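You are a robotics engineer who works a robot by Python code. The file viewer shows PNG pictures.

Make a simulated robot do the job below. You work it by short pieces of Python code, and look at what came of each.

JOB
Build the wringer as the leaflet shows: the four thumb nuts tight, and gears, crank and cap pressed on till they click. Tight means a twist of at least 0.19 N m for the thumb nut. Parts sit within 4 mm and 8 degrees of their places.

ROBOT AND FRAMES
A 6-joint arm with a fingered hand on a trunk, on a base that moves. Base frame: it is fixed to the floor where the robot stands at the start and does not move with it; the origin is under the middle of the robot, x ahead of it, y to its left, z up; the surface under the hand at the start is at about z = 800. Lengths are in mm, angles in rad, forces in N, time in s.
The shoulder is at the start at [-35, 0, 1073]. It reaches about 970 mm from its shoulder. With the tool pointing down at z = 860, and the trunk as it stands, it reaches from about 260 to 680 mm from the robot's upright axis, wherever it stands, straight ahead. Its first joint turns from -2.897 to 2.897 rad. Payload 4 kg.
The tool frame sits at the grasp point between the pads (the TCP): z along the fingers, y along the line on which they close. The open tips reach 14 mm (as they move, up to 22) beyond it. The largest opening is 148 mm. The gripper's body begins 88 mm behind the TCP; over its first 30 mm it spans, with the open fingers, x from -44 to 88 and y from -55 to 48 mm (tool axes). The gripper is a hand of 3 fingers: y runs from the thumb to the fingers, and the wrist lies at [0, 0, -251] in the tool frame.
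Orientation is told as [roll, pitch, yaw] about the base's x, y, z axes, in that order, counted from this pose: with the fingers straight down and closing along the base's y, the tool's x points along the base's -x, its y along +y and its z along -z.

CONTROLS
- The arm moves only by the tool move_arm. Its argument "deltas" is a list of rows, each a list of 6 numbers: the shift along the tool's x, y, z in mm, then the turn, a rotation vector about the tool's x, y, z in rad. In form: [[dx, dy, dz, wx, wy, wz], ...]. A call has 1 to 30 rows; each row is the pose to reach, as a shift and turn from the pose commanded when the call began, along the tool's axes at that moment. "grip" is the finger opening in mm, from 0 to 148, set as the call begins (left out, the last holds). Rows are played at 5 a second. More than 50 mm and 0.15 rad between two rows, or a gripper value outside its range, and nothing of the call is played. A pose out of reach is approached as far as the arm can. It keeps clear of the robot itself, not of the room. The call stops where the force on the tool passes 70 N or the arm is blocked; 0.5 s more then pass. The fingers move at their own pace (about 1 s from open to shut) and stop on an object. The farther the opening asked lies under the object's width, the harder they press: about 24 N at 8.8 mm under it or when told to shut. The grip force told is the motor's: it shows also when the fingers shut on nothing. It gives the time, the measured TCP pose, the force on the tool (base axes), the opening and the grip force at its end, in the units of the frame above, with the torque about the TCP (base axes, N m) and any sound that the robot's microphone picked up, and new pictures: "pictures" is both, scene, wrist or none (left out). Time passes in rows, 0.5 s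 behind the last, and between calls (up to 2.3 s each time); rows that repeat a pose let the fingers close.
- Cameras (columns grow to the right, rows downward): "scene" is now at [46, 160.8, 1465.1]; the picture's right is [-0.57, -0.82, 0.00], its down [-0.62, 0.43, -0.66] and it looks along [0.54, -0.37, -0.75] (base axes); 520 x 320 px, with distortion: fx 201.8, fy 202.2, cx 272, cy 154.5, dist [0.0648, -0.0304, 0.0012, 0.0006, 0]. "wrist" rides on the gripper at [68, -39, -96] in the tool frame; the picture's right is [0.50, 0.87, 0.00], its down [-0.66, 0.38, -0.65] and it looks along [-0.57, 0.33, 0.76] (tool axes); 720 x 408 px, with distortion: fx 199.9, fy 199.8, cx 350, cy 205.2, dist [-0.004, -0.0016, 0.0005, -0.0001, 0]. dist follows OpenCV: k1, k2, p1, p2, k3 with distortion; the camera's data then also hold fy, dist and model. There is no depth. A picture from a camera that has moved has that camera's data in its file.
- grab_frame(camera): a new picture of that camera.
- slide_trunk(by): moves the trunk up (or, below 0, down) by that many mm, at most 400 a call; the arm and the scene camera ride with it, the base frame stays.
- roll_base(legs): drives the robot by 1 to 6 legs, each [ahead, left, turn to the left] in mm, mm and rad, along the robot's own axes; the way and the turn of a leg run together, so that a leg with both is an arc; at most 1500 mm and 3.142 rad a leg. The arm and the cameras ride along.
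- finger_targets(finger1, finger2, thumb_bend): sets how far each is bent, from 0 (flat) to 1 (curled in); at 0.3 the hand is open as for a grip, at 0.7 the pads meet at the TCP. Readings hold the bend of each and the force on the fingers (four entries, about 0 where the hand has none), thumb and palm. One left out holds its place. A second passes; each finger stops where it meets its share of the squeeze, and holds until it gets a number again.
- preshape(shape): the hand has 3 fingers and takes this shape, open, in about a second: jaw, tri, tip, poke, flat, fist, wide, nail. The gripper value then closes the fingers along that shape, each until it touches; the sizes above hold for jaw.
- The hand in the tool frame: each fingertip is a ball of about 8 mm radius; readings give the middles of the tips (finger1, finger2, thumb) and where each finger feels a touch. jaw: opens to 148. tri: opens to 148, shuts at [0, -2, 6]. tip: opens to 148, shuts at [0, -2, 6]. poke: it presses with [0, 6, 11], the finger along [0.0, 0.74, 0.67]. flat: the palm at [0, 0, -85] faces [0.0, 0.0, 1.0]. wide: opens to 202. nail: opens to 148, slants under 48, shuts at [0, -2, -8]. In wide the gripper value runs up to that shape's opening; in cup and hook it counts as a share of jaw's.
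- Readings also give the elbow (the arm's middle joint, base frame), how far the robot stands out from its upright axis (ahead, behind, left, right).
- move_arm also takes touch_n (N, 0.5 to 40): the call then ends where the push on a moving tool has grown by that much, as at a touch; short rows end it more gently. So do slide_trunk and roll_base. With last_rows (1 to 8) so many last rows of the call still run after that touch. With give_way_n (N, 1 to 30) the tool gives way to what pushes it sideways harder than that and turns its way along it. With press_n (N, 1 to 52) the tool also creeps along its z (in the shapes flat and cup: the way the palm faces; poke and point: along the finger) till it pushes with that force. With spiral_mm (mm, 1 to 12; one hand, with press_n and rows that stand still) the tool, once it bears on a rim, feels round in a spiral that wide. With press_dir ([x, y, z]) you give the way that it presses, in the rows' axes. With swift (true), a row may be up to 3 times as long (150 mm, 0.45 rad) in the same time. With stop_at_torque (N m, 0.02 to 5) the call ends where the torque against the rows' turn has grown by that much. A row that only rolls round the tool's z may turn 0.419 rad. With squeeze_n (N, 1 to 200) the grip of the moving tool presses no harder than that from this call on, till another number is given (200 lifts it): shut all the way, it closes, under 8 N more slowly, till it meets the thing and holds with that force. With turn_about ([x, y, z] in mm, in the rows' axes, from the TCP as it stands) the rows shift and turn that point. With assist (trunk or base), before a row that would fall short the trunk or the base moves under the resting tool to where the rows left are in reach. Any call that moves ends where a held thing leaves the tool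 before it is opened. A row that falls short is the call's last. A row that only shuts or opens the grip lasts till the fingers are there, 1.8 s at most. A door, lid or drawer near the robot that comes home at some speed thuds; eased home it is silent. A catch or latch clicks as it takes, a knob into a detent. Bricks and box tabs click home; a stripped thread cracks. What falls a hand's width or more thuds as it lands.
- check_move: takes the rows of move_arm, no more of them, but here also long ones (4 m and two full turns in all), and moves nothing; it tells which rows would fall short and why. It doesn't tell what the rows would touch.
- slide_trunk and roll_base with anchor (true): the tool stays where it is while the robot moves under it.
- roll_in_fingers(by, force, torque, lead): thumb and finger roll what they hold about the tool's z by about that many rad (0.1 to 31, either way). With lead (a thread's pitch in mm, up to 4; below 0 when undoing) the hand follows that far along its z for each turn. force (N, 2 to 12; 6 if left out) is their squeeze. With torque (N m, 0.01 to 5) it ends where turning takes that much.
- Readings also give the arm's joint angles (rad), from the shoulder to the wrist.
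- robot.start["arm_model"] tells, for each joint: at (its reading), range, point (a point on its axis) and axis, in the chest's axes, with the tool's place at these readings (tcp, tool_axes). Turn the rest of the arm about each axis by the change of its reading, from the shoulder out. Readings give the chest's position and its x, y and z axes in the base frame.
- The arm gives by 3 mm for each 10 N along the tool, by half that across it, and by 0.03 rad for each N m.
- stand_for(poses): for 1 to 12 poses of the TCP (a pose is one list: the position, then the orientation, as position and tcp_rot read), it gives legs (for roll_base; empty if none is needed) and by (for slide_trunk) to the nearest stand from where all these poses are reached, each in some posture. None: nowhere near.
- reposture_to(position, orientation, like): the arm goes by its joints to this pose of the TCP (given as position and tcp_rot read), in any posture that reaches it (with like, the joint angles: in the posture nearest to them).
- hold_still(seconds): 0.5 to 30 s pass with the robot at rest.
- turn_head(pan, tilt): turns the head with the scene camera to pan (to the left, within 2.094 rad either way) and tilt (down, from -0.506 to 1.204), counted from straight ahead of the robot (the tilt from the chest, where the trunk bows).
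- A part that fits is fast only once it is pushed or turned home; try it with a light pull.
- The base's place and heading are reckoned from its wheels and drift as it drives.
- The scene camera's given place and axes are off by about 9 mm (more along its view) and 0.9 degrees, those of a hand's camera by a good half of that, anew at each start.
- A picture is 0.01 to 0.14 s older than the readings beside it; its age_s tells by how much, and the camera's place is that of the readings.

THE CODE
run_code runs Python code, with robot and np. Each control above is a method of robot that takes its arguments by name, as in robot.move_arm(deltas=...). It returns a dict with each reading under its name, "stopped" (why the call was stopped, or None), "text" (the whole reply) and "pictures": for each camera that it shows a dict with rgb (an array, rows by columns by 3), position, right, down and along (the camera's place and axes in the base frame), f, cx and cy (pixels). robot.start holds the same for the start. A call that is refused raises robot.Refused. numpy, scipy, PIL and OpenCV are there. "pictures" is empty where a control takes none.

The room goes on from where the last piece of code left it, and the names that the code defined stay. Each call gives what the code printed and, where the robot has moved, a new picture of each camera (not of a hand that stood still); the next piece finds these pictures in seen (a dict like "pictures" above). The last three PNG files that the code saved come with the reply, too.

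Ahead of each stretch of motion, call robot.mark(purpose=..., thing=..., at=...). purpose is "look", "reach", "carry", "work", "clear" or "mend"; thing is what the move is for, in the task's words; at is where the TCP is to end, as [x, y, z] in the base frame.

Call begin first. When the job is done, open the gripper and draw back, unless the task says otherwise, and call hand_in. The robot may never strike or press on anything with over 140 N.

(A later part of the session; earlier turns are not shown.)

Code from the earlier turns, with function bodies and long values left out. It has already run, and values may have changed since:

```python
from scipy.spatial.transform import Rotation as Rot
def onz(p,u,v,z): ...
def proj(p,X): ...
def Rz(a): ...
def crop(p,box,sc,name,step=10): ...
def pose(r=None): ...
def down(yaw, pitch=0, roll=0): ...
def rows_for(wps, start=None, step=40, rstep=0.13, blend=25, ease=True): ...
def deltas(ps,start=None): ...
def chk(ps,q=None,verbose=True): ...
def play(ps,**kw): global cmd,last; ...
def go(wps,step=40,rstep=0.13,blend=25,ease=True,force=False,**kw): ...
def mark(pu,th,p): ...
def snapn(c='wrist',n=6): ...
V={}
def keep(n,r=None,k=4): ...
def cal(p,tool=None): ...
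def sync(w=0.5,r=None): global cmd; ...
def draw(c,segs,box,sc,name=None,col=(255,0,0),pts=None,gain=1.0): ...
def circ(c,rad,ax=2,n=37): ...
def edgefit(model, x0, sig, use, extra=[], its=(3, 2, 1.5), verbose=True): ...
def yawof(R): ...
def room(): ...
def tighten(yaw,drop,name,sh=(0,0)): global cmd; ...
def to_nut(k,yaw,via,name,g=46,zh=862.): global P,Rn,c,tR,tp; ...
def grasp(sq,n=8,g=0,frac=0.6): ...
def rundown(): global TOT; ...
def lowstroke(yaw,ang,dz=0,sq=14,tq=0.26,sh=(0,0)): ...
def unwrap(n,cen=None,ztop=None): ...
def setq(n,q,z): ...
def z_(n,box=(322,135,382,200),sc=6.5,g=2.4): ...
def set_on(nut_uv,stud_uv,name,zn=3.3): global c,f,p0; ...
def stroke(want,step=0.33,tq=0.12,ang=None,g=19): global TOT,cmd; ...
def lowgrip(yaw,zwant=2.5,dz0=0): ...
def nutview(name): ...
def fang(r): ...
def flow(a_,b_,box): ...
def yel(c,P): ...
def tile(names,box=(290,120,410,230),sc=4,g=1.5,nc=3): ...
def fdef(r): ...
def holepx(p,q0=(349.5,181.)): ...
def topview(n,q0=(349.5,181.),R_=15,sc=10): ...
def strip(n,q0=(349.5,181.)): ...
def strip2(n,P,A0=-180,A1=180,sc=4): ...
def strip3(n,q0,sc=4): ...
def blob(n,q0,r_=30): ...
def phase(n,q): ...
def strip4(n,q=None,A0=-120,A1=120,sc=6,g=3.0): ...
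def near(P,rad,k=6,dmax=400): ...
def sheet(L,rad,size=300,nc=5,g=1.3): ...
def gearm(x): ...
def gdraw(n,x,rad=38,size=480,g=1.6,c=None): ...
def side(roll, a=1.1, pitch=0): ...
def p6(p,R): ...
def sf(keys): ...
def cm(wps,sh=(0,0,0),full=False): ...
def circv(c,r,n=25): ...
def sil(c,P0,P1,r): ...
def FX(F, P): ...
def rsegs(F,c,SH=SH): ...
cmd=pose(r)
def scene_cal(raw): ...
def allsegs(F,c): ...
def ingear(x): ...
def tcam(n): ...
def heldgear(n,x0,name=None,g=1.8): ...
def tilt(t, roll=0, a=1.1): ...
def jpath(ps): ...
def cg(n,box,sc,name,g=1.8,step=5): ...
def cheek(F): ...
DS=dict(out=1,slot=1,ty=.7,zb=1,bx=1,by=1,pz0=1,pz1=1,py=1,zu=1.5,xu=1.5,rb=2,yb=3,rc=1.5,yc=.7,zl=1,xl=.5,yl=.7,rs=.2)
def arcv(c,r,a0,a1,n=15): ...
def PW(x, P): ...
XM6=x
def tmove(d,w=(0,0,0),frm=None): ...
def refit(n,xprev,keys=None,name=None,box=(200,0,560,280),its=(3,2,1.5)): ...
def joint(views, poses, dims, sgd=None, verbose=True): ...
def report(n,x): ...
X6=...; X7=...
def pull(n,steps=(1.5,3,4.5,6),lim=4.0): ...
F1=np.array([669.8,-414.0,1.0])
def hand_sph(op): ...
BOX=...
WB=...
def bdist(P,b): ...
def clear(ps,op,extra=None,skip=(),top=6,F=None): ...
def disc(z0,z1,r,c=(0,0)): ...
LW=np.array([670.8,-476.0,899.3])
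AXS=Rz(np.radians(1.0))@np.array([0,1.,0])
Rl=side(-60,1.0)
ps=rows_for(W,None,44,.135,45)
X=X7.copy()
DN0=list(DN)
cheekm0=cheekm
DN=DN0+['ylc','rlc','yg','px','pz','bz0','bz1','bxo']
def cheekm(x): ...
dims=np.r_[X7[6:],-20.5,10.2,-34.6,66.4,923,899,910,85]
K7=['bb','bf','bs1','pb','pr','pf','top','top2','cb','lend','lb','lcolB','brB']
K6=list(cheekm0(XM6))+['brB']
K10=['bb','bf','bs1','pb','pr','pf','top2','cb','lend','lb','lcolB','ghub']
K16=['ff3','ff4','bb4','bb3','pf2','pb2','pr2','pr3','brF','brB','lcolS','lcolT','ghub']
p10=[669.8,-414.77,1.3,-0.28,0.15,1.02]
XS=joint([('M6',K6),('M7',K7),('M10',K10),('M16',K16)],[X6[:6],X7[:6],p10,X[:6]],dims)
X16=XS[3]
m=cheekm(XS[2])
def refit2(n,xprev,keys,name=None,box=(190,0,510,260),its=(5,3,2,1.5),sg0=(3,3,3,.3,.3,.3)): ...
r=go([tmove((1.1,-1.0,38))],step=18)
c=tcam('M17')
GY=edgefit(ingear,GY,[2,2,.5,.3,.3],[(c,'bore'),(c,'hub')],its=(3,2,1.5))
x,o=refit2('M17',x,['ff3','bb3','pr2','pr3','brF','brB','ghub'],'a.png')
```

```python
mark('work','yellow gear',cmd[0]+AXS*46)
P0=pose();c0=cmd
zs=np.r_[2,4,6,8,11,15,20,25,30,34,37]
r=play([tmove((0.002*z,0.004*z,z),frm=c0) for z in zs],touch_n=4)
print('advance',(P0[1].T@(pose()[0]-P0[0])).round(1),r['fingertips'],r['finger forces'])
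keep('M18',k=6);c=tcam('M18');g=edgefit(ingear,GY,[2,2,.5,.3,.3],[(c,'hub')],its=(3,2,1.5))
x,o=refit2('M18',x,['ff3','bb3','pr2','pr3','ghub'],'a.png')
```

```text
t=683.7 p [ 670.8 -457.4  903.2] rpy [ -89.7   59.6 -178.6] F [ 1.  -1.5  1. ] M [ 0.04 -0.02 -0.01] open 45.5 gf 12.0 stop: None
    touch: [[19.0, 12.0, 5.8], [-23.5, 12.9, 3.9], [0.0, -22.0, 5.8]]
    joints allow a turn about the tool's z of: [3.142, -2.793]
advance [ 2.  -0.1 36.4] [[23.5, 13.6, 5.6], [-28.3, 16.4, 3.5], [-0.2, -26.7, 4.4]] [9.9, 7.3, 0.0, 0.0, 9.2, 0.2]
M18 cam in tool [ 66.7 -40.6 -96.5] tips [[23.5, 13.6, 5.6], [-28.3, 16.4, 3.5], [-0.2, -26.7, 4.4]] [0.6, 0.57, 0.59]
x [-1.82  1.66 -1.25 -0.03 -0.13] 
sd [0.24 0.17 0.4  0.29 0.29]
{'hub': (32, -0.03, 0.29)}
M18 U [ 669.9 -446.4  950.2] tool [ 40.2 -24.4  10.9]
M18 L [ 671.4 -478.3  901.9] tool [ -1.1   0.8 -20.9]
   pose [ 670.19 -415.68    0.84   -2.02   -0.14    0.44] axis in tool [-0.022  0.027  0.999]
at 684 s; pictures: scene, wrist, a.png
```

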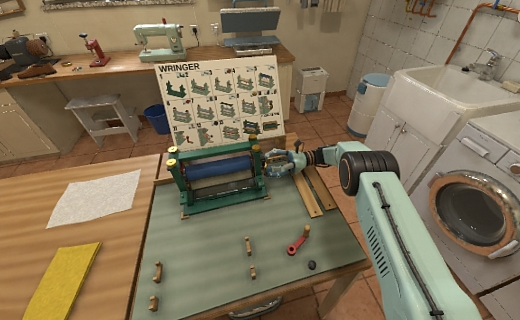

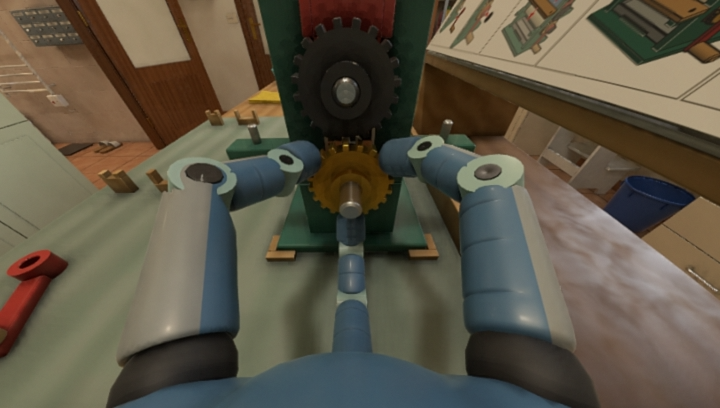

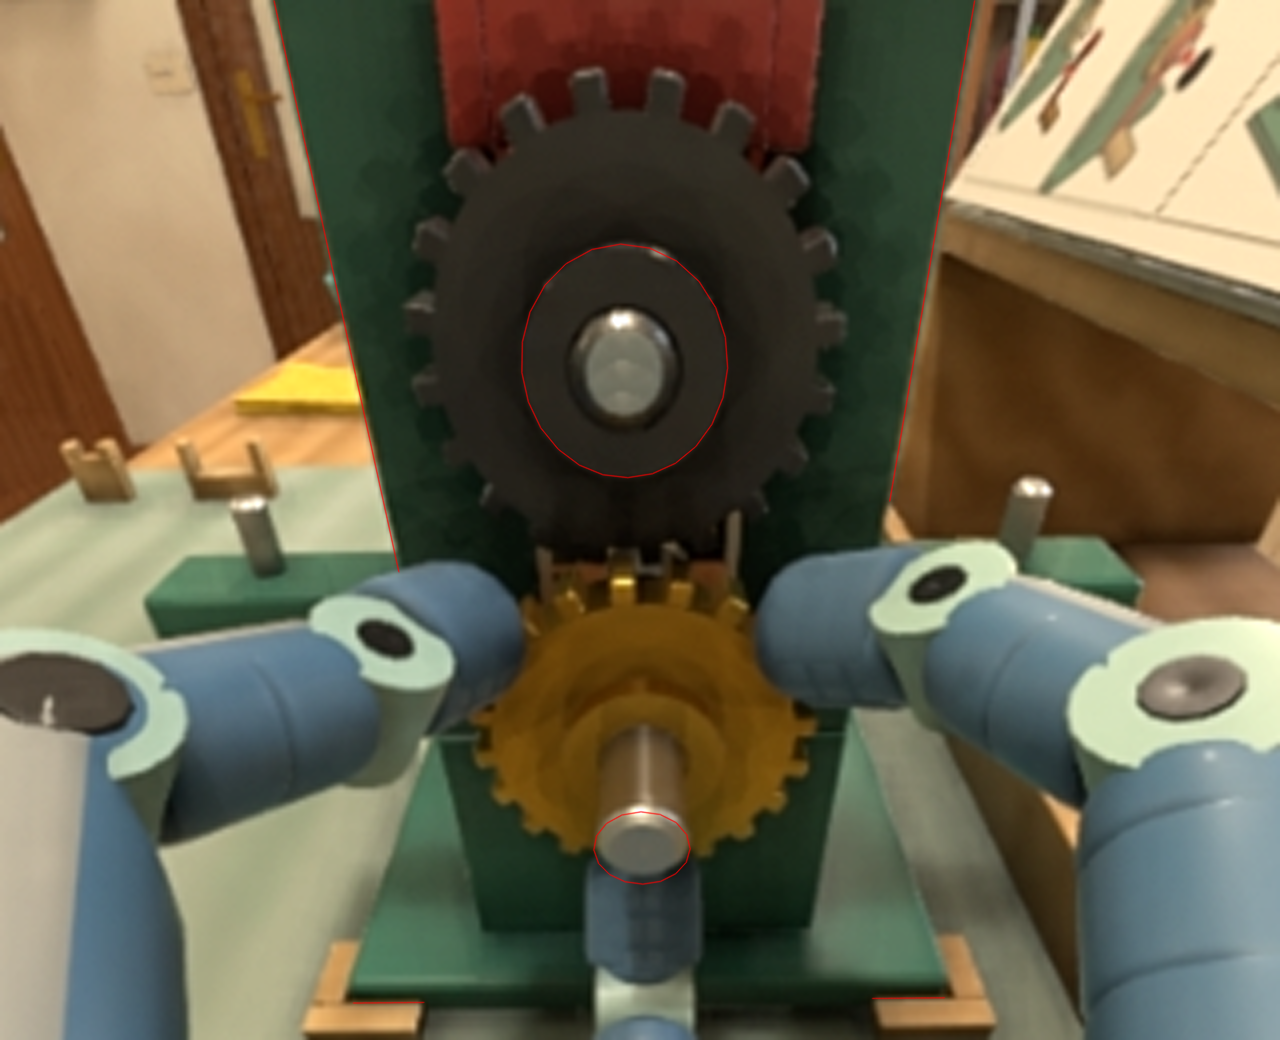

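```python
r=play([cmd]*8,press_n=10)
print('advance',(P0[1].T@(pose()[0]-P0[0])).round(1),r['fingertips'],r['finger forces'])
keep('M19',k=6);c=tcam('M19');g=edgefit(ingear,GY,[2,2,.5,.3,.3],[(c,'hub')],its=(3,2,1.5))
x[:6]=[670,-415,.8,-.3,-.14,.7]
x,o=refit2('M19',x,['ff3','bb3','lend','ghub'],'a.png')
```

```text
t=685.5 p [ 670.6 -447.3  903.8] rpy [ -89.8   59.6 -178.6] F [ -0.2 -10.   -0.5] M [ 0.03  0.01 -0.03] open 46.1 gf 12.2 stop: None
    mean force: [1.24, -3.56, -0.18]
    touch: [[18.1, 11.7, 5.0], [-22.9, 13.2, 3.5], [-0.9, -22.2, 4.8]]
    joints allow a turn about the tool's z of: [3.142, -2.618]
    heard: snap
advance [ 2.6 -0.4 46.5] [[23.5, 13.6, 5.6], [-28.3, 16.4, 3.5], [-0.2, -26.7, 4.4]] [10.6, 8.3, 0.0, 0.1, 10.5, 0.1]
M19 cam in tool [ 66.9 -39.9 -95.1] tips [[23.5, 13.6, 5.6], [-28.3, 16.4, 3.5], [-0.2, -26.7, 4.4]] [0.6, 0.57, 0.59]
x [-2.37  1.88 -1.5  -0.07 -0.14] 
sd [0.29 0.17 0.46 0.31 0.3 ]
{'hub': (30, -0.1, 0.35)}
M19 U [ 669.8 -446.6  950.7] tool [ 40.  -24.5   0.6]
M19 L [ 671.1 -476.   900.9] tool [ -2.6   1.5 -28.7]
   pose [ 669.77 -414.5     2.92    0.87    0.19    0.76] axis in tool [ 0.018 -0.002  1.   ]
at 686 s; pictures: scene, wrist, a.png
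```

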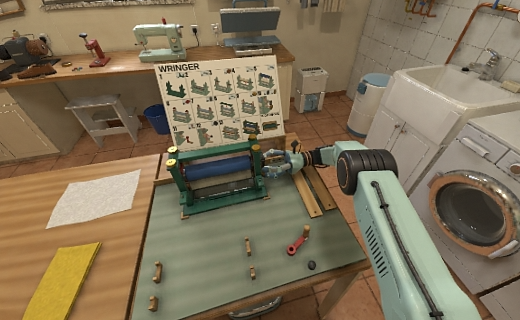

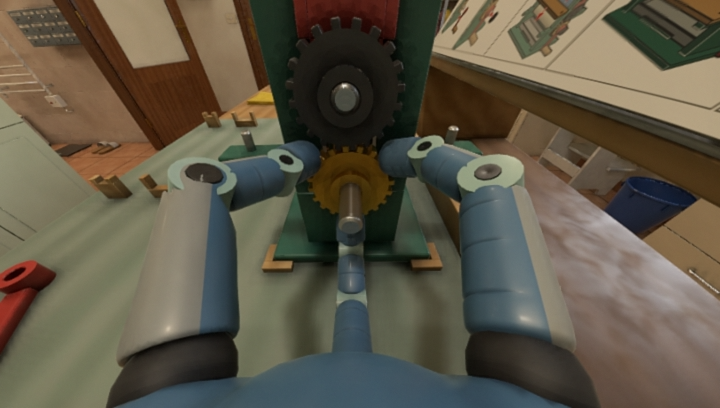

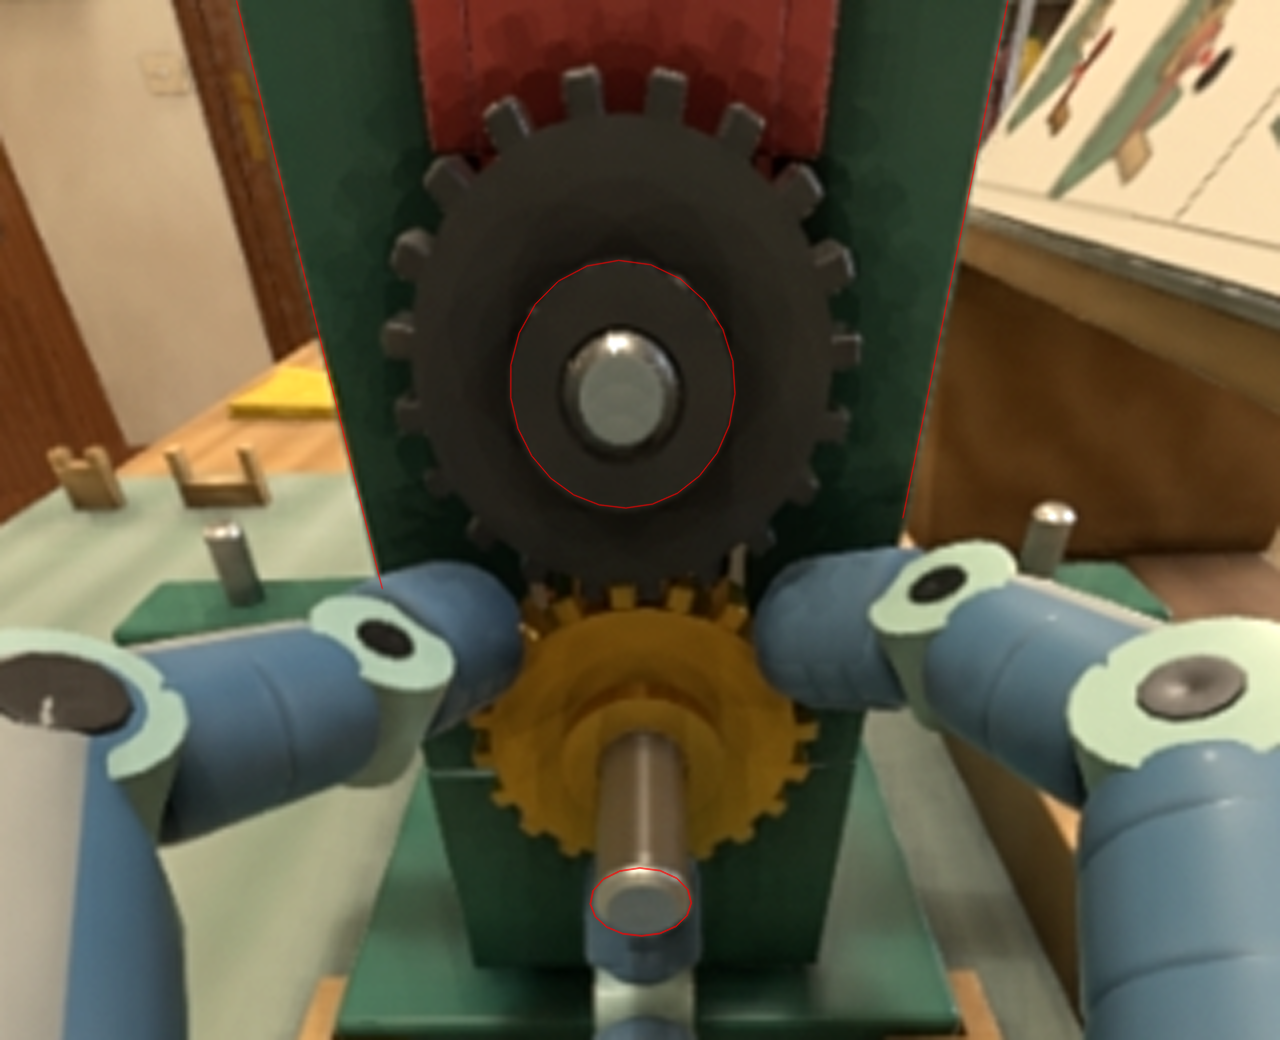

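```python
r=pull('M20',(3,6,9))
c=tcam('M20');g=edgefit(ingear,g,[2,2,.5,.3,.3],[(c,'hub')],its=(3,2,1.5))
BOX['gearL']=(-26,26,-35,-20,873,925)
V['S13']=snapn('scene',4);S=scene_cal(V['S13'])
draw(cal(V['M16']),[np.array([(772,-565,947),(772,-143,947)]),np.array([(772,-143,947),(964,-143,1207)])],(360,0,720,204),3,'a.png')
crop(S,(270,205,360,280),12,'b.png',5)
```

```text
t=686.5 p [ 669.8 -449.6  902.5] rpy [ -89.8   59.6 -178.6] F [0.1 4.5 1.3] M [ 0.03  0.06 -0.02] open 45.3 gf 12.0 stop: None
    touch: [[19.3, 12.0, 6.4], [-22.6, 13.9, 5.9], [0.5, -22.0, 5.2]]
    joints allow a turn about the tool's z of: [3.142, -2.618]
moved [-1.6 -0.1 -2.2] pull 4.5 N [[23.5, 13.6, 5.6], [-26.9, 16.7, 3.2], [-0.2, -26.7, 4.4]]
M20 cam in tool [ 68.4 -39.1 -95.1] tips [[23.5, 13.6, 5.6], [-26.9, 16.7, 3.2], [-0.2, -26.7, 4.4]] [0.59, 0.57, 0.59]
x [-0.83  1.25 -1.85 -0.3  -0.25] 
sd [0.3  0.19 0.53 0.41 0.32]
{'hub': (29, -0.13, 0.48)}
at 687 s; pictures: scene, wrist, a.png, b.png
```

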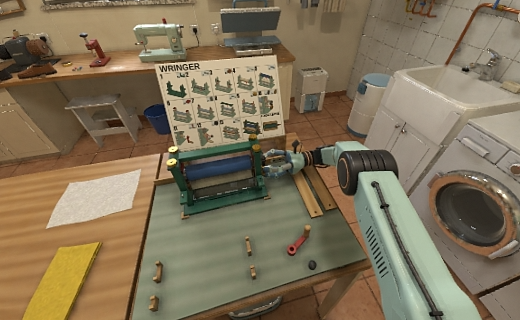

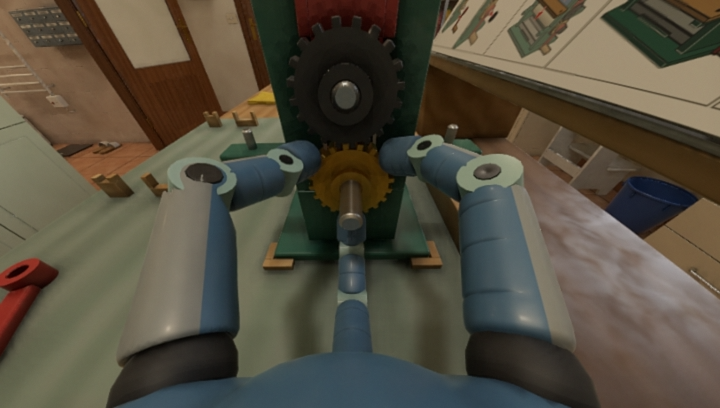

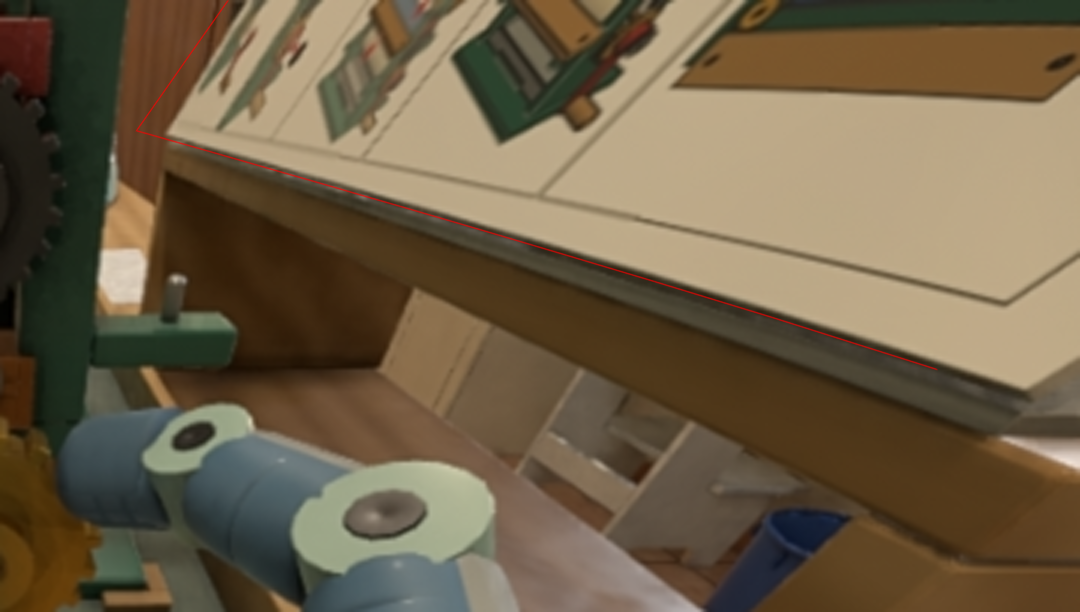

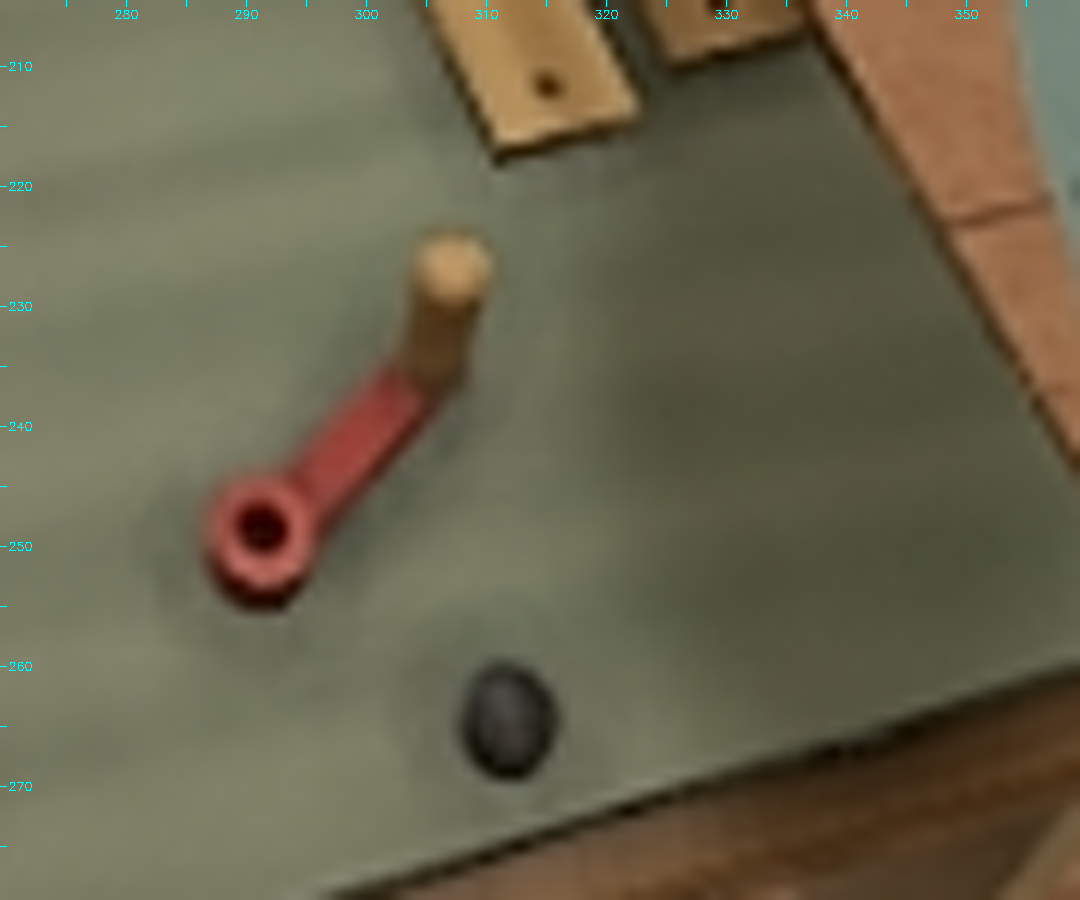

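```python
PC=onz(S,291.2,248.5,828);PH=onz(S,307.2,226.8,871);d=PH-PC;print(PC.round(1),PH.round(1),np.hypot(*d[:2]),np.degrees(np.arctan2(d[1],d[0])))
WB['handle']=(PH[0]-9,PH[0]+9,PH[1]-9,PH[1]+9,812,871)
yawc=np.degrees(np.arctan2(d[1],d[0]))-90
mark('clear','yellow gear',[671,-502,902])
r=play([tmove((0,0,1.5))]*2,grip=58);print(r['finger forces']);sync(0.9)
W=[(np.array([671,-505,903.]),Rl),(np.array([590,-520,935.]),tilt(55,-48)),(np.array([440,-470,915.]),tilt(8,-30)),(np.r_[PC[:2],866],down(yawc))]
ps=rows_for(W,None,44,.135,30);chk(ps);jpath(ps);clear(ps[1:],58);print(robot.check_move(deltas=deltas(ps))['text'])
```

```text
[ 393.4 -462.8  828. ] [ 425.1 -521.9  871. ] 67.0782208927023 -61.80612099864174
t=687.4 p [ 671.2 -450.2  903. ] rpy [ -89.6   59.7 -178.5] F [-0.4 -0.1  0.1] M [ 0.   -0.02 -0.02] open 58.3 gf 0.0 stop: None
    joints allow a turn about the tool's z of: [3.142, -2.618]
[0.0, 0.0, 0.1, 0.1, 0.0, 0.1]
rows 16 ik err 0.0 margins [2.51 0.83 0.25 1.46 0.16 1.66] qend [-0.2   0.2   0.    2.32 -0.08  0.46  1.34]
max joint step [0.09 0.12 0.   0.14 0.19 0.13 0.27] min [-0.2   0.17  0.    0.89 -0.08  0.46 -0.24] max [0.35 1.23 0.   2.32 1.41 1.85 1.34]
clearance: ['gearU 4 (row 0, [32. 18.  6.])', 'gearL 4 (row 0, [32. 18.  6.])', 'handle 15 (row 13, [-32.  18.   6.])', 'shaftL 15 (row 0, [-32.  18.   6.])', 'boards 19 (row 0, [-49.  28. -49.])', 'leaflet 22 (row 0, [ 49.  28. -49.])']
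every row is in reach
fingertips at the last pose, as now bent (base frame): [[546.0, -318.0, 859.0], [502.0, -365.0, 860.0], [485.0, -302.0, 860.0]]
at 687 s; pictures: scene, wrist
```

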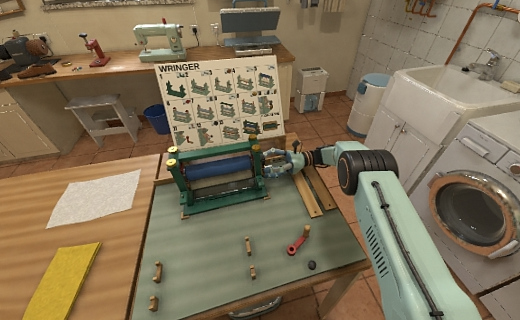

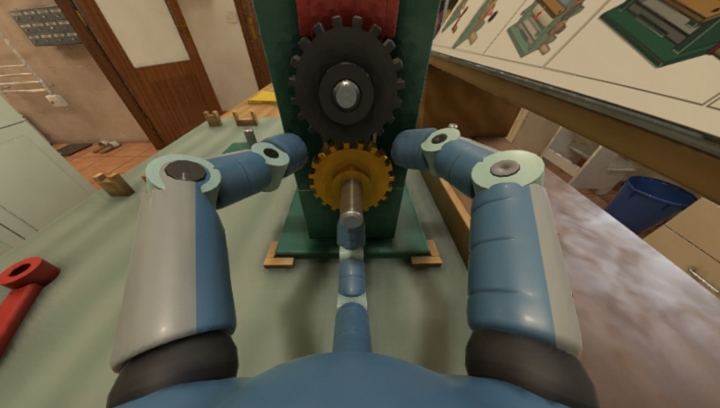

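```python
r=play(ps[:3])
mark('reach','crank',np.r_[PC[:2],829])
r=play(ps[3:],grip=42)
keep('M21',k=6);c=cal(V['M21'])
def crankm(x):
    u,v,a,zb,rb,rh,L,zh,w,za=x;R_=Rz(np.radians(a));T_=lambda P:np.array(P,float)@R_.T+[u,v,0]
    return {'boss':T_(circ((0,0,zb),rb)),'bore':T_(circ((0,0,zb),6.35)),'htop':T_(circ((L,0,zh),rh)),'a1':T_([(18,w,za),(52,w,za)]),'a2':T_([(18,-w,za),(52,-w,za)])}
xc=np.array([PC[0],PC[1],yawc+90,828,13,9,67,871,8,820])
draw(c,list(crankm(xc).values()),(290,90,530,250),5,'a.png',gain=1.2);
```

```text
t=688.5 p [ 650.1 -508.   910.1] rpy [ -75.8   56.6 -168. ] F [-0.3  0.1  0.9] M [-0.01  0.    0.02] open 58.6 gf 0.0 stop: None
    joints allow a turn about the tool's z of: [3.142, -2.618]
t=691.7 p [ 392.4 -461.8  865.4] rpy [   0.     0.2 -151.6] F [-0.7 -0.3  0. ] M [ 0.03 -0.06 -0.02] open 41.1 gf 0.0 stop: None
    joints allow a turn about the tool's z of: [1.571, -4.363]
M21 cam in tool [ 66.3 -38.8 -94.8] tips [[25.1, 14.1, 6.0], [-25.0, 15.1, 6.9], [0.3, -29.3, 5.8]] [0.59, 0.59, 0.59]
at 692 s; pictures: scene, wrist, a.png
```

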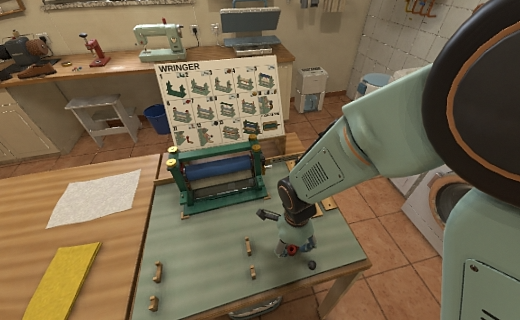

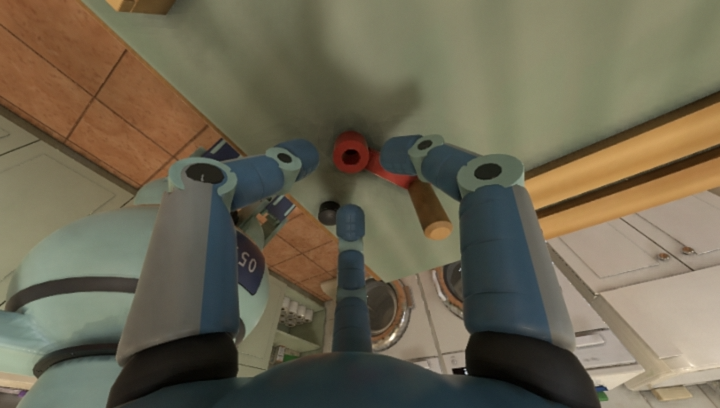

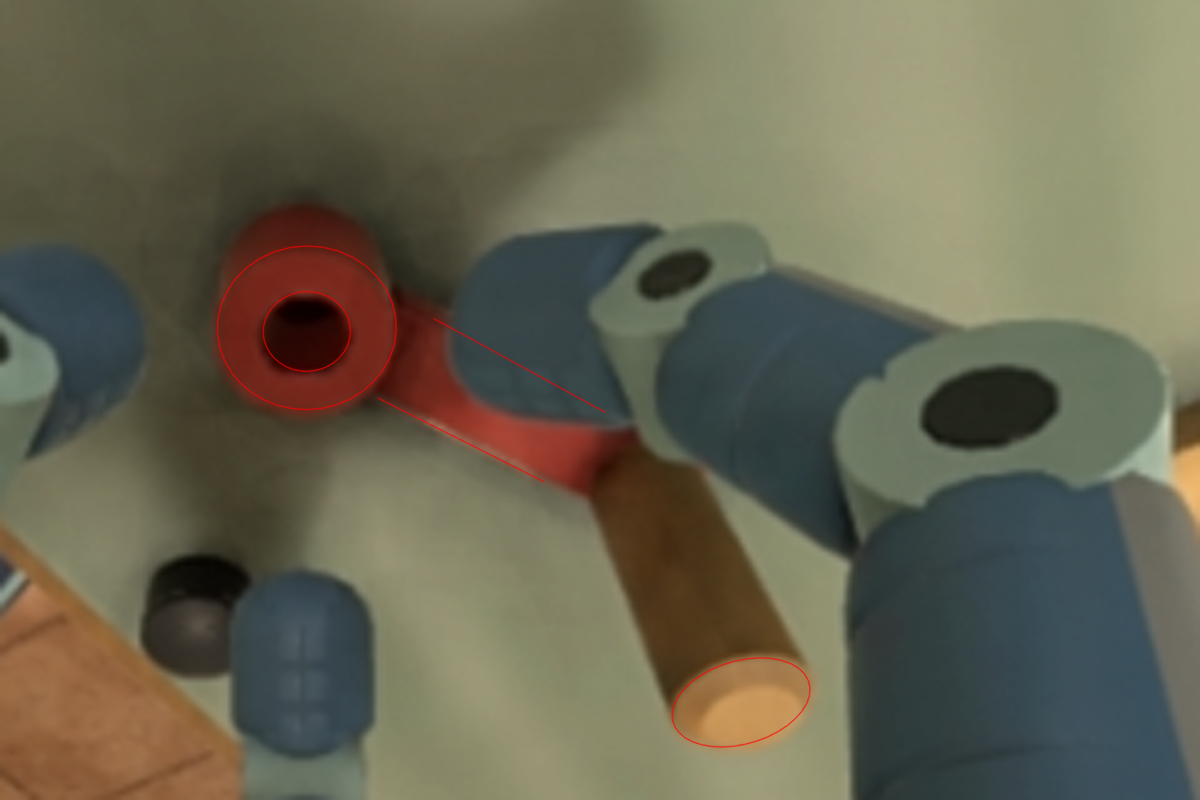

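```python
xc=edgefit(crankm,xc,[2,2,2,1.5,1,1,1,2,1,1],[(c,'boss'),(c,'bore'),(c,'htop'),(c,'a2')],its=(2.5,1.5))
P=np.array([xc[0],xc[1],829.3])+np.r_[(cmd[0]-pose()[0])[:2]*.8,0]
r=go([(P,down(xc[2]-90))],step=16)
keep('M22',k=6);c=cal(V['M22'])
xc2=edgefit(crankm,xc,[2,2,1,1,.3,.3,.3,1,.3,.3],[(c,'boss'),(c,'bore'),(c,'a2')],its=(2.5,1.5))
print('rel',np.round(np.r_[xc2[:2],xc2[3]]-pose()[0],1))
draw(c,list(crankm(xc2).values()),(290,120,530,320),5,'a.png',gain=1.2);
```

```text
x [ 393.19 -462.59  -61.61  829.78   13.03    9.48   67.46  871.07    7.6   819.82] 
sd [0.29 0.49 0.45 1.09 0.13 0.12 0.82 0.79 0.58 0.95]
{'boss': (36, 0.03, 0.28), 'bore': (37, -0.01, 0.28), 'htop': (36, 0.05, 0.38), 'a2': (14, 0.0, 0.23)}
rows 4 ik err 0.0 margins [2.66 1.68 0.24 2.77 1.56 1.65] qend [-0.2   0.29  0.    2.33 -0.09  0.36  1.35]
t=692.9 p [ 393.1 -463.   828. ] rpy [  -0.1    0.2 -151.6] F [-0.2 -1.   0.6] M [ 0.05 -0.01  0.01] open 41.1 gf 0.0 stop: None
    joints allow a turn about the tool's z of: [1.571, -4.363]
M22 cam in tool [ 68.3 -38.9 -95.8] tips [[25.1, 14.1, 6.0], [-25.0, 15.1, 6.9], [0.3, -29.3, 5.8]] [0.59, 0.59, 0.59]
x [ 392.81 -462.92  -61.22  829.13   13.01    9.48   67.46  871.07    7.53  819.78] 
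sd [0.21 0.33 0.49 0.55 0.09 0.3  0.3  1.   0.28 0.29]
{'boss': (36, 0.03, 0.3), 'bore': (37, -0.1, 0.33), 'a2': (17, -0.0, 0.31)}
rel [-0.3  0.   1.1]
at 693 s; pictures: scene, wrist, a.png
```

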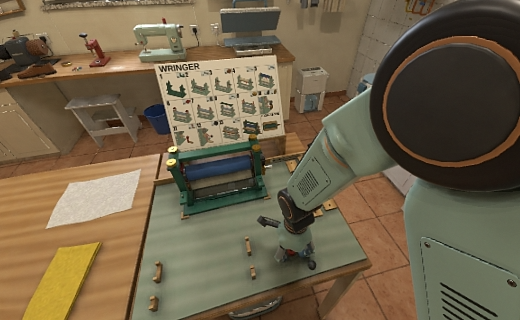

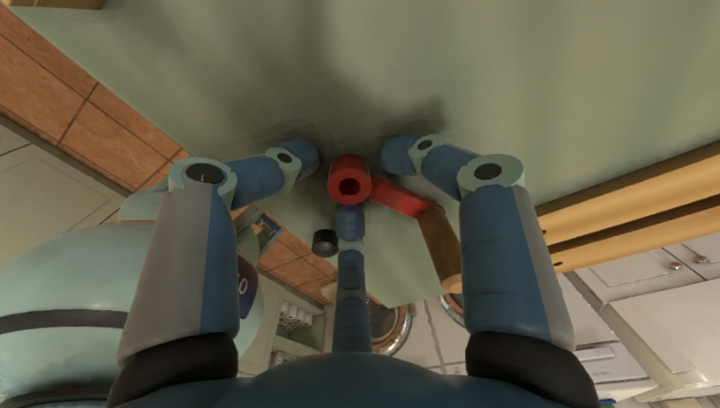

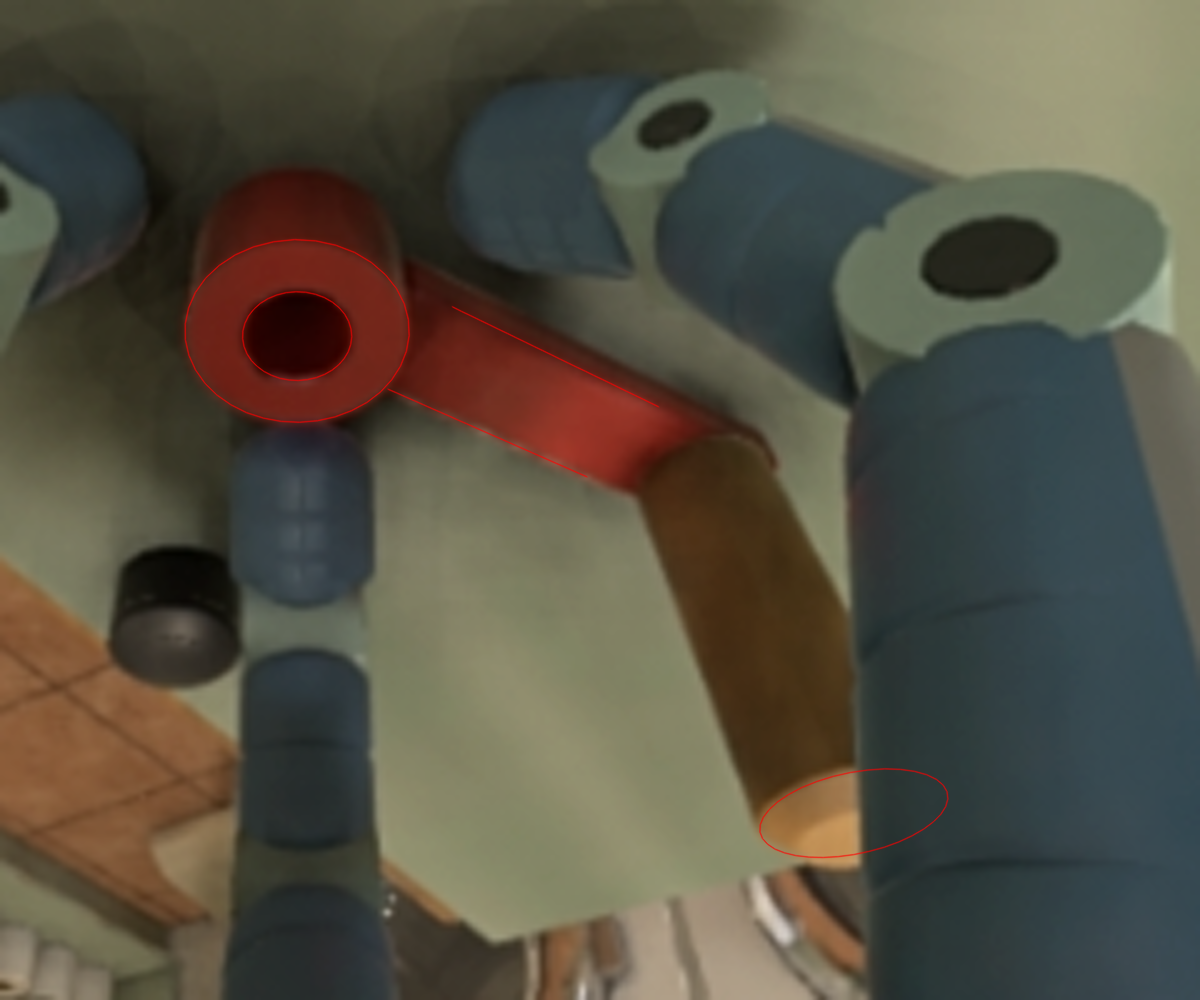

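```python
pc,Rc=cmd
r=play([(pc+[0,0,1.2],Rc)]*6,grip=0,squeeze_n=13);print(r['fingertips'],r['finger forces'],fdef(r))
def incrank(x):  # tool frame: boss top centre x,y,z; rotation vector (deg); arm along +y
    R_=Rot.from_rotvec(np.radians(x[3:6])).as_matrix();T_=lambda P:np.array(P,float)@R_.T+x[:3]
    return {'boss':T_(circ((0,0,0),13.02)),'bore':T_(circ((0,0,0),6.35)),'htop':T_(circ((0,67.4,-42),9.5)),'a1':T_([(7.6,20,9.3),(7.6,52,9.3)]),'a2':T_([(-7.6,24,9.3),(-7.6,55,9.3)]),
            'low':T_(circ((0,0,16.6),13.02))}
def heldcrank(n,x0,name=None):
    c=tcam(n);P0_=np.array([0,67.4,-38]);P1_=np.array([0,67.4,5])
    def model(x):
        m=incrank(x);R_=Rot.from_rotvec(np.radians(x[3:6])).as_matrix()
        a,b=sil(c,R_@P0_+x[:3],R_@P1_+x[:3],9.5);m['h1']=a;m['h2']=b
        A=np.radians(np.linspace(-60,0,7));m['lowA']=np.c_[13.02*np.cos(A),13.02*np.sin(A),np.full(7,16.6)]@R_.T+x[:3]
        A=np.radians(np.linspace(-65,5,8));m['bossA']=np.c_[13.02*np.cos(A),13.02*np.sin(A),np.zeros(8)]@R_.T+x[:3]
        return m
    m=model(np.array(x0,float));hk='h1' if proj(c,m['h1'])[0,0]<proj(c,m['h2'])[0,0] else 'h2'
    x=edgefit(model,x0,[1.5,1.5,.8,3,3,3],[(c,k) for k in('bore','a2',hk,'lowA','bossA')],its=(4,2.5,1.5))
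    if name: draw(c,list(model(x).values()),(290,120,530,320),5,name,gain=1.3)
    return x
keep('M23',k=6);XC0=heldcrank('M23',[0,0,0,0,0,0],'b.png')
if min(np.array(r['finger forces'])[[0,1,4]])>5:
    mark('carry','crank',FX(F1,(0,-52,900)))
    pc,Rc=cmd
    r=play([(pc+[0,0,dz],Rc) for dz in(6,17,30)]);print(r['fingertips'],r['finger forces'],fdef(r))
keep('M24',k=6);XC=heldcrank('M24',XC0,'a.png')
```

```text
t=694.5 p [ 393.6 -462.8  827.9] rpy [  -0.1    0.2 -151.6] F [ 0.   0.  -0.5] M [ 0.05 -0.03 -0.03] open 20.2 gf 8.6 stop: None
    mean force: [-0.15, -0.06, 0.1]
    touch: [[10.8, 7.5, 5.6], [-11.7, 7.7, 6.2], [-1.5, -11.1, 6.0]]
    joints allow a turn about the tool's z of: [1.571, -4.363]
[[15.5, 9.3, 5.7], [-15.8, 10.4, 5.6], [0.4, -17.0, 6.2]] [8.6, 8.4, 0.0, 0.1, 8.8, 0.0] [ 0.3 -1.1  0.4]
M23 cam in tool [ 67.4 -40.1 -97.1] tips [[15.5, 9.3, 5.7], [-15.8, 10.4, 5.6], [0.4, -17.0, 6.2]] [0.64, 0.64, 0.65]
x [-0.5   2.19 -0.08  0.35 -0.18 -0.86] 
sd [0.24 0.16 0.42 0.35 0.25 0.18]
{'bore': (37, -0.01, 0.31), 'a2': (15, 0.07, 0.17), 'h1': (23, 0.03, 0.06), 'lowA': (7, -0.02, 0.04), 'bossA': (8, 0.38, 0.07)}
t=695.6 p [ 392.1 -463.1  859.2] rpy [  -0.2    0.2 -151.6] F [-0.7 -0.2 -1.1] M [ 0.01 -0.    0.04] open 20.9 gf 13.0 stop: None
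    touch: [[10.8, 8.9, 6.4], [-11.7, 8.6, 6.7], [-0.3, -9.6, 4.7]]
    joints allow a turn about the tool's z of: [1.571, -4.363]
[[16.2, 10.1, 5.8], [-15.8, 10.4, 5.6], [0.3, -14.5, 4.3]] [12.1, 12.3, 0.1, 0.0, 12.3, 0.0] [ 0.6 -1.1  0.3]
M24 cam in tool [ 68.8 -37.9 -95.9] tips [[16.2, 10.1, 5.8], [-15.8, 10.4, 5.6], [0.3, -14.5, 4.3]] [0.64, 0.64, 0.65]
x [-0.62  3.89 -0.17  4.23 -0.03 -0.32] 
sd [0.12 0.11 0.14 0.28 0.24 0.13]
{'bore': (37, 0.05, 0.26), 'a2': (14, 0.08, 0.06), 'h1': (23, 0.02, 0.13), 'lowA': (7, -0.13, 0.05), 'bossA': (8, 0.34, 0.05)}
at 696 s; pictures: scene, wrist, b.png, a.png
```

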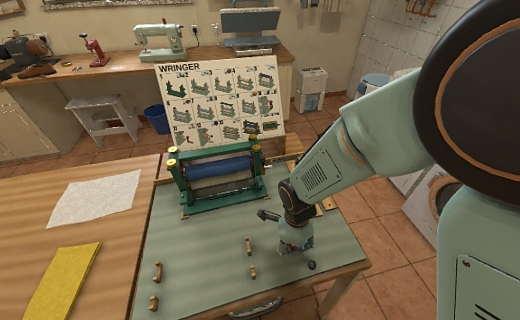

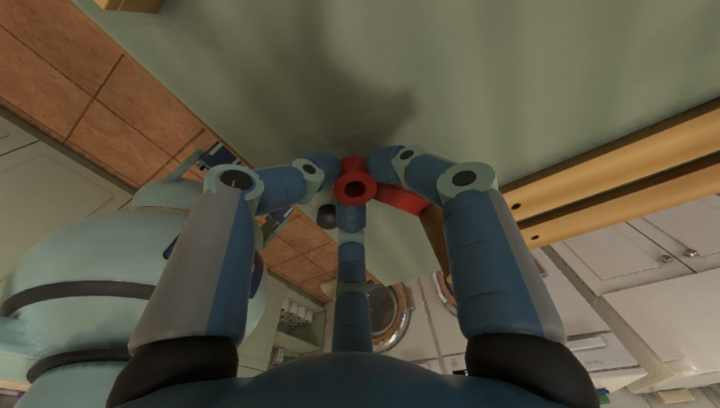

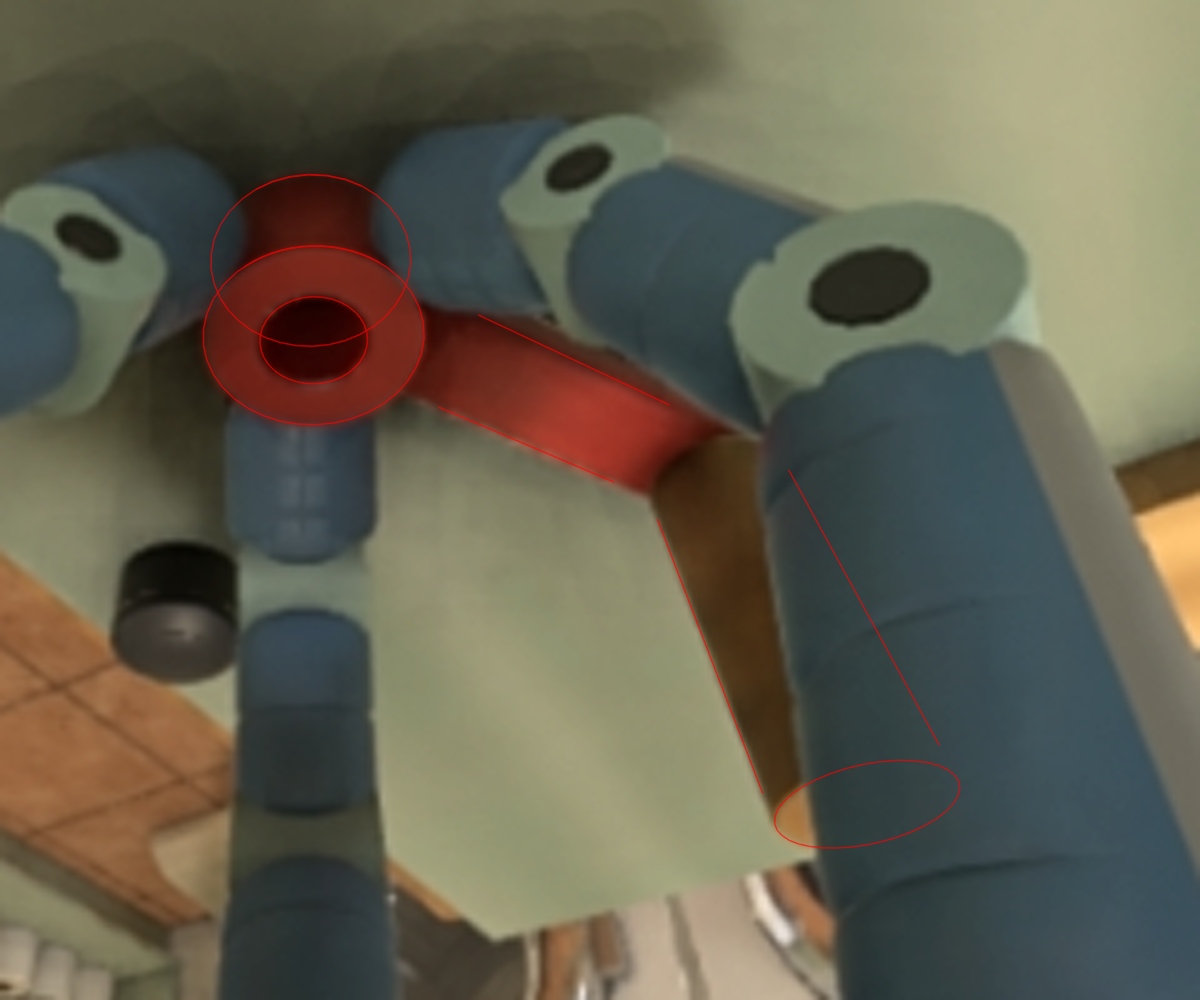

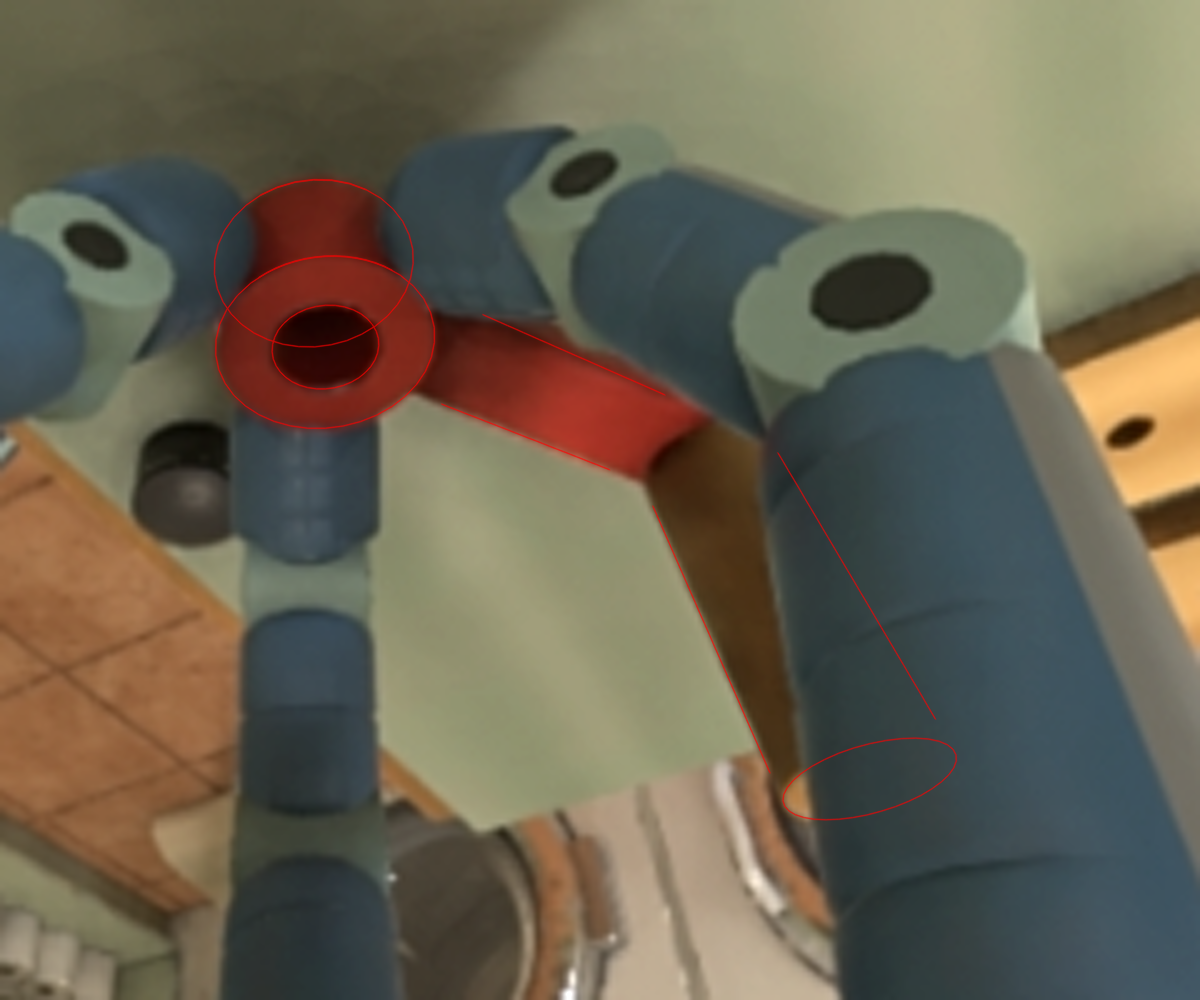

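```python
def crank_sph(x):
    R_=Rot.from_rotvec(np.radians(x[3:6])).as_matrix()
    s=[(0,0,8.3,13)]+[(0,y,12.8,7.6) for y in np.arange(15,72,8)]+[(0,67.4,z,9.5) for z in np.arange(-33,10,7)]
    s=np.array(s,float);s[:,:3]=s[:,:3]@R_.T+x[:3];return s
def crank_tool(x,gap,dz=0):
    Rk=Rot.from_rotvec(np.radians(x[3:6])).as_matrix();Rt=side(0,1.0)@Rk.T
    return LW-AXS*gap+[0,0,dz]-Rt@(x[:3]+Rk@[0,0,16.6]),Rt
LW=np.array([670.9,-476.3,900.3])
Pp,Rp=crank_tool(XC,20,5)
W=[(np.array([450,-490,925.]),tilt(22,-22)),(np.array([560,-515,950.]),tilt(70,-4)),(Pp+[-25,-2,16],Rp),(Pp,Rp)]
ps=rows_for(W,None,42,.135,30);chk(ps);jpath(ps);clear(ps,21,crank_sph(XC),skip=('handle',));print(robot.check_move(deltas=deltas(ps))['text'])
```

```text
rows 14 ik err 0.0 margins [2.47 0.83 0.27 1.53 0.17 1.86] qend [0.34 1.23 0.   0.83 1.33 1.84 0.88]
max joint step [0.11 0.17 0.   0.26 0.25 0.13 0.28] min [-0.2   0.18  0.    0.83 -0.07  0.44  0.46] max [0.39 1.23 0.   2.32 1.33 1.84 1.33]
clearance: ['boards 14 (row 13, [ -0.  74. -28.])', 'mat 14 (row 13, [-0. 74. 18.])', 'shaftL 16 (row 13, [-1.  3.  8.])', 'leaflet 31 (row 13, [  72.  -42. -100.])', 'stand 31 (row 13, [  72.  -42. -100.])', 'gearL 43 (row 13, [-1.  3.  8.])']
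every row is in reach
fingertips at the last pose, as now bent (base frame): [[805.0, -283.0, 898.0], [774.0, -293.0, 898.0], [790.0, -287.0, 923.0]]
at 696 s; pictures: scene, wrist
```

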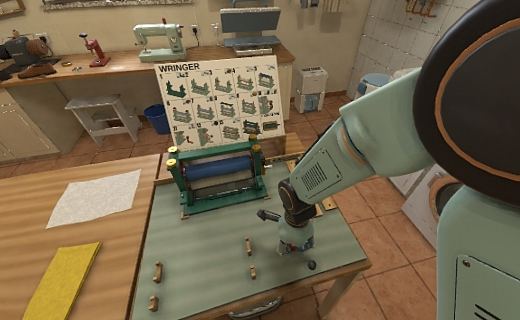

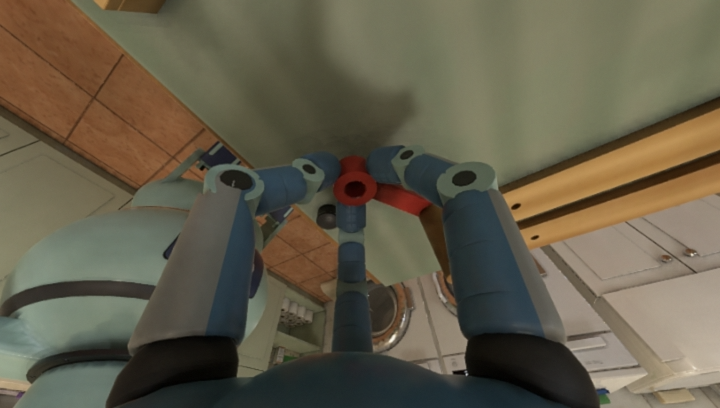

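```python
r=play(ps);print(r['fingertips'],r['finger forces'],fdef(r),r['joint angles'])
keep('M25',k=12);XC=heldcrank('M25',XC,'a.png')
X=X16.copy();X[:6]=[670,-415,.8,-.3,-.1,1.0]
m=cheekm(X);draw(cal(V['M25']),[m[k] for k in K7+['ghub','ff1','ff2']],(170,0,530,280),4,'b.png',gain=1.4);
```

```text
t=698.9 p [ 671.2 -511.5  908.9] rpy [ -86.    -0.2 -178.7] F [-0.3  0.4 -1. ] M [ 0.06 -0.01  0.  ] open 20.3 gf 12.9 stop: None
    touch: [[9.4, 11.5, 5.3], [-11.7, 11.3, 6.2], [-1.3, -7.8, 4.4]]
    joints allow a turn about the tool's z of: [2.094, -3.84]
[[14.9, 11.8, 6.0], [-17.5, 12.5, 5.9], [-0.1, -13.4, 4.3]] [13.2, 13.8, 0.0, 0.0, 8.9, 0.0] [ 2.8 -2.1 -0.1] [0.337, 1.23, 0.0, 0.822, 1.333, 1.847, 0.878]
M25 cam in tool [ 67.7 -39.3 -96.9] tips [[14.9, 11.8, 6.0], [-17.5, 12.5, 5.9], [-0.1, -13.4, 4.3]] [0.64, 0.63, 0.66]
x [-1.    5.54 -0.71  5.92  2.54 -1.51] 
sd [0.3  0.2  0.5  0.36 0.29 0.2 ]
{'bore': (37, 0.06, 0.18), 'a2': (14, 0.05, 0.24), 'h1': (23, 0.02, 0.23), 'lowA': (6, -0.21, 0.51), 'bossA': (8, 0.01, 0.32)}
at 699 s; pictures: scene, wrist, a.png, b.png
```

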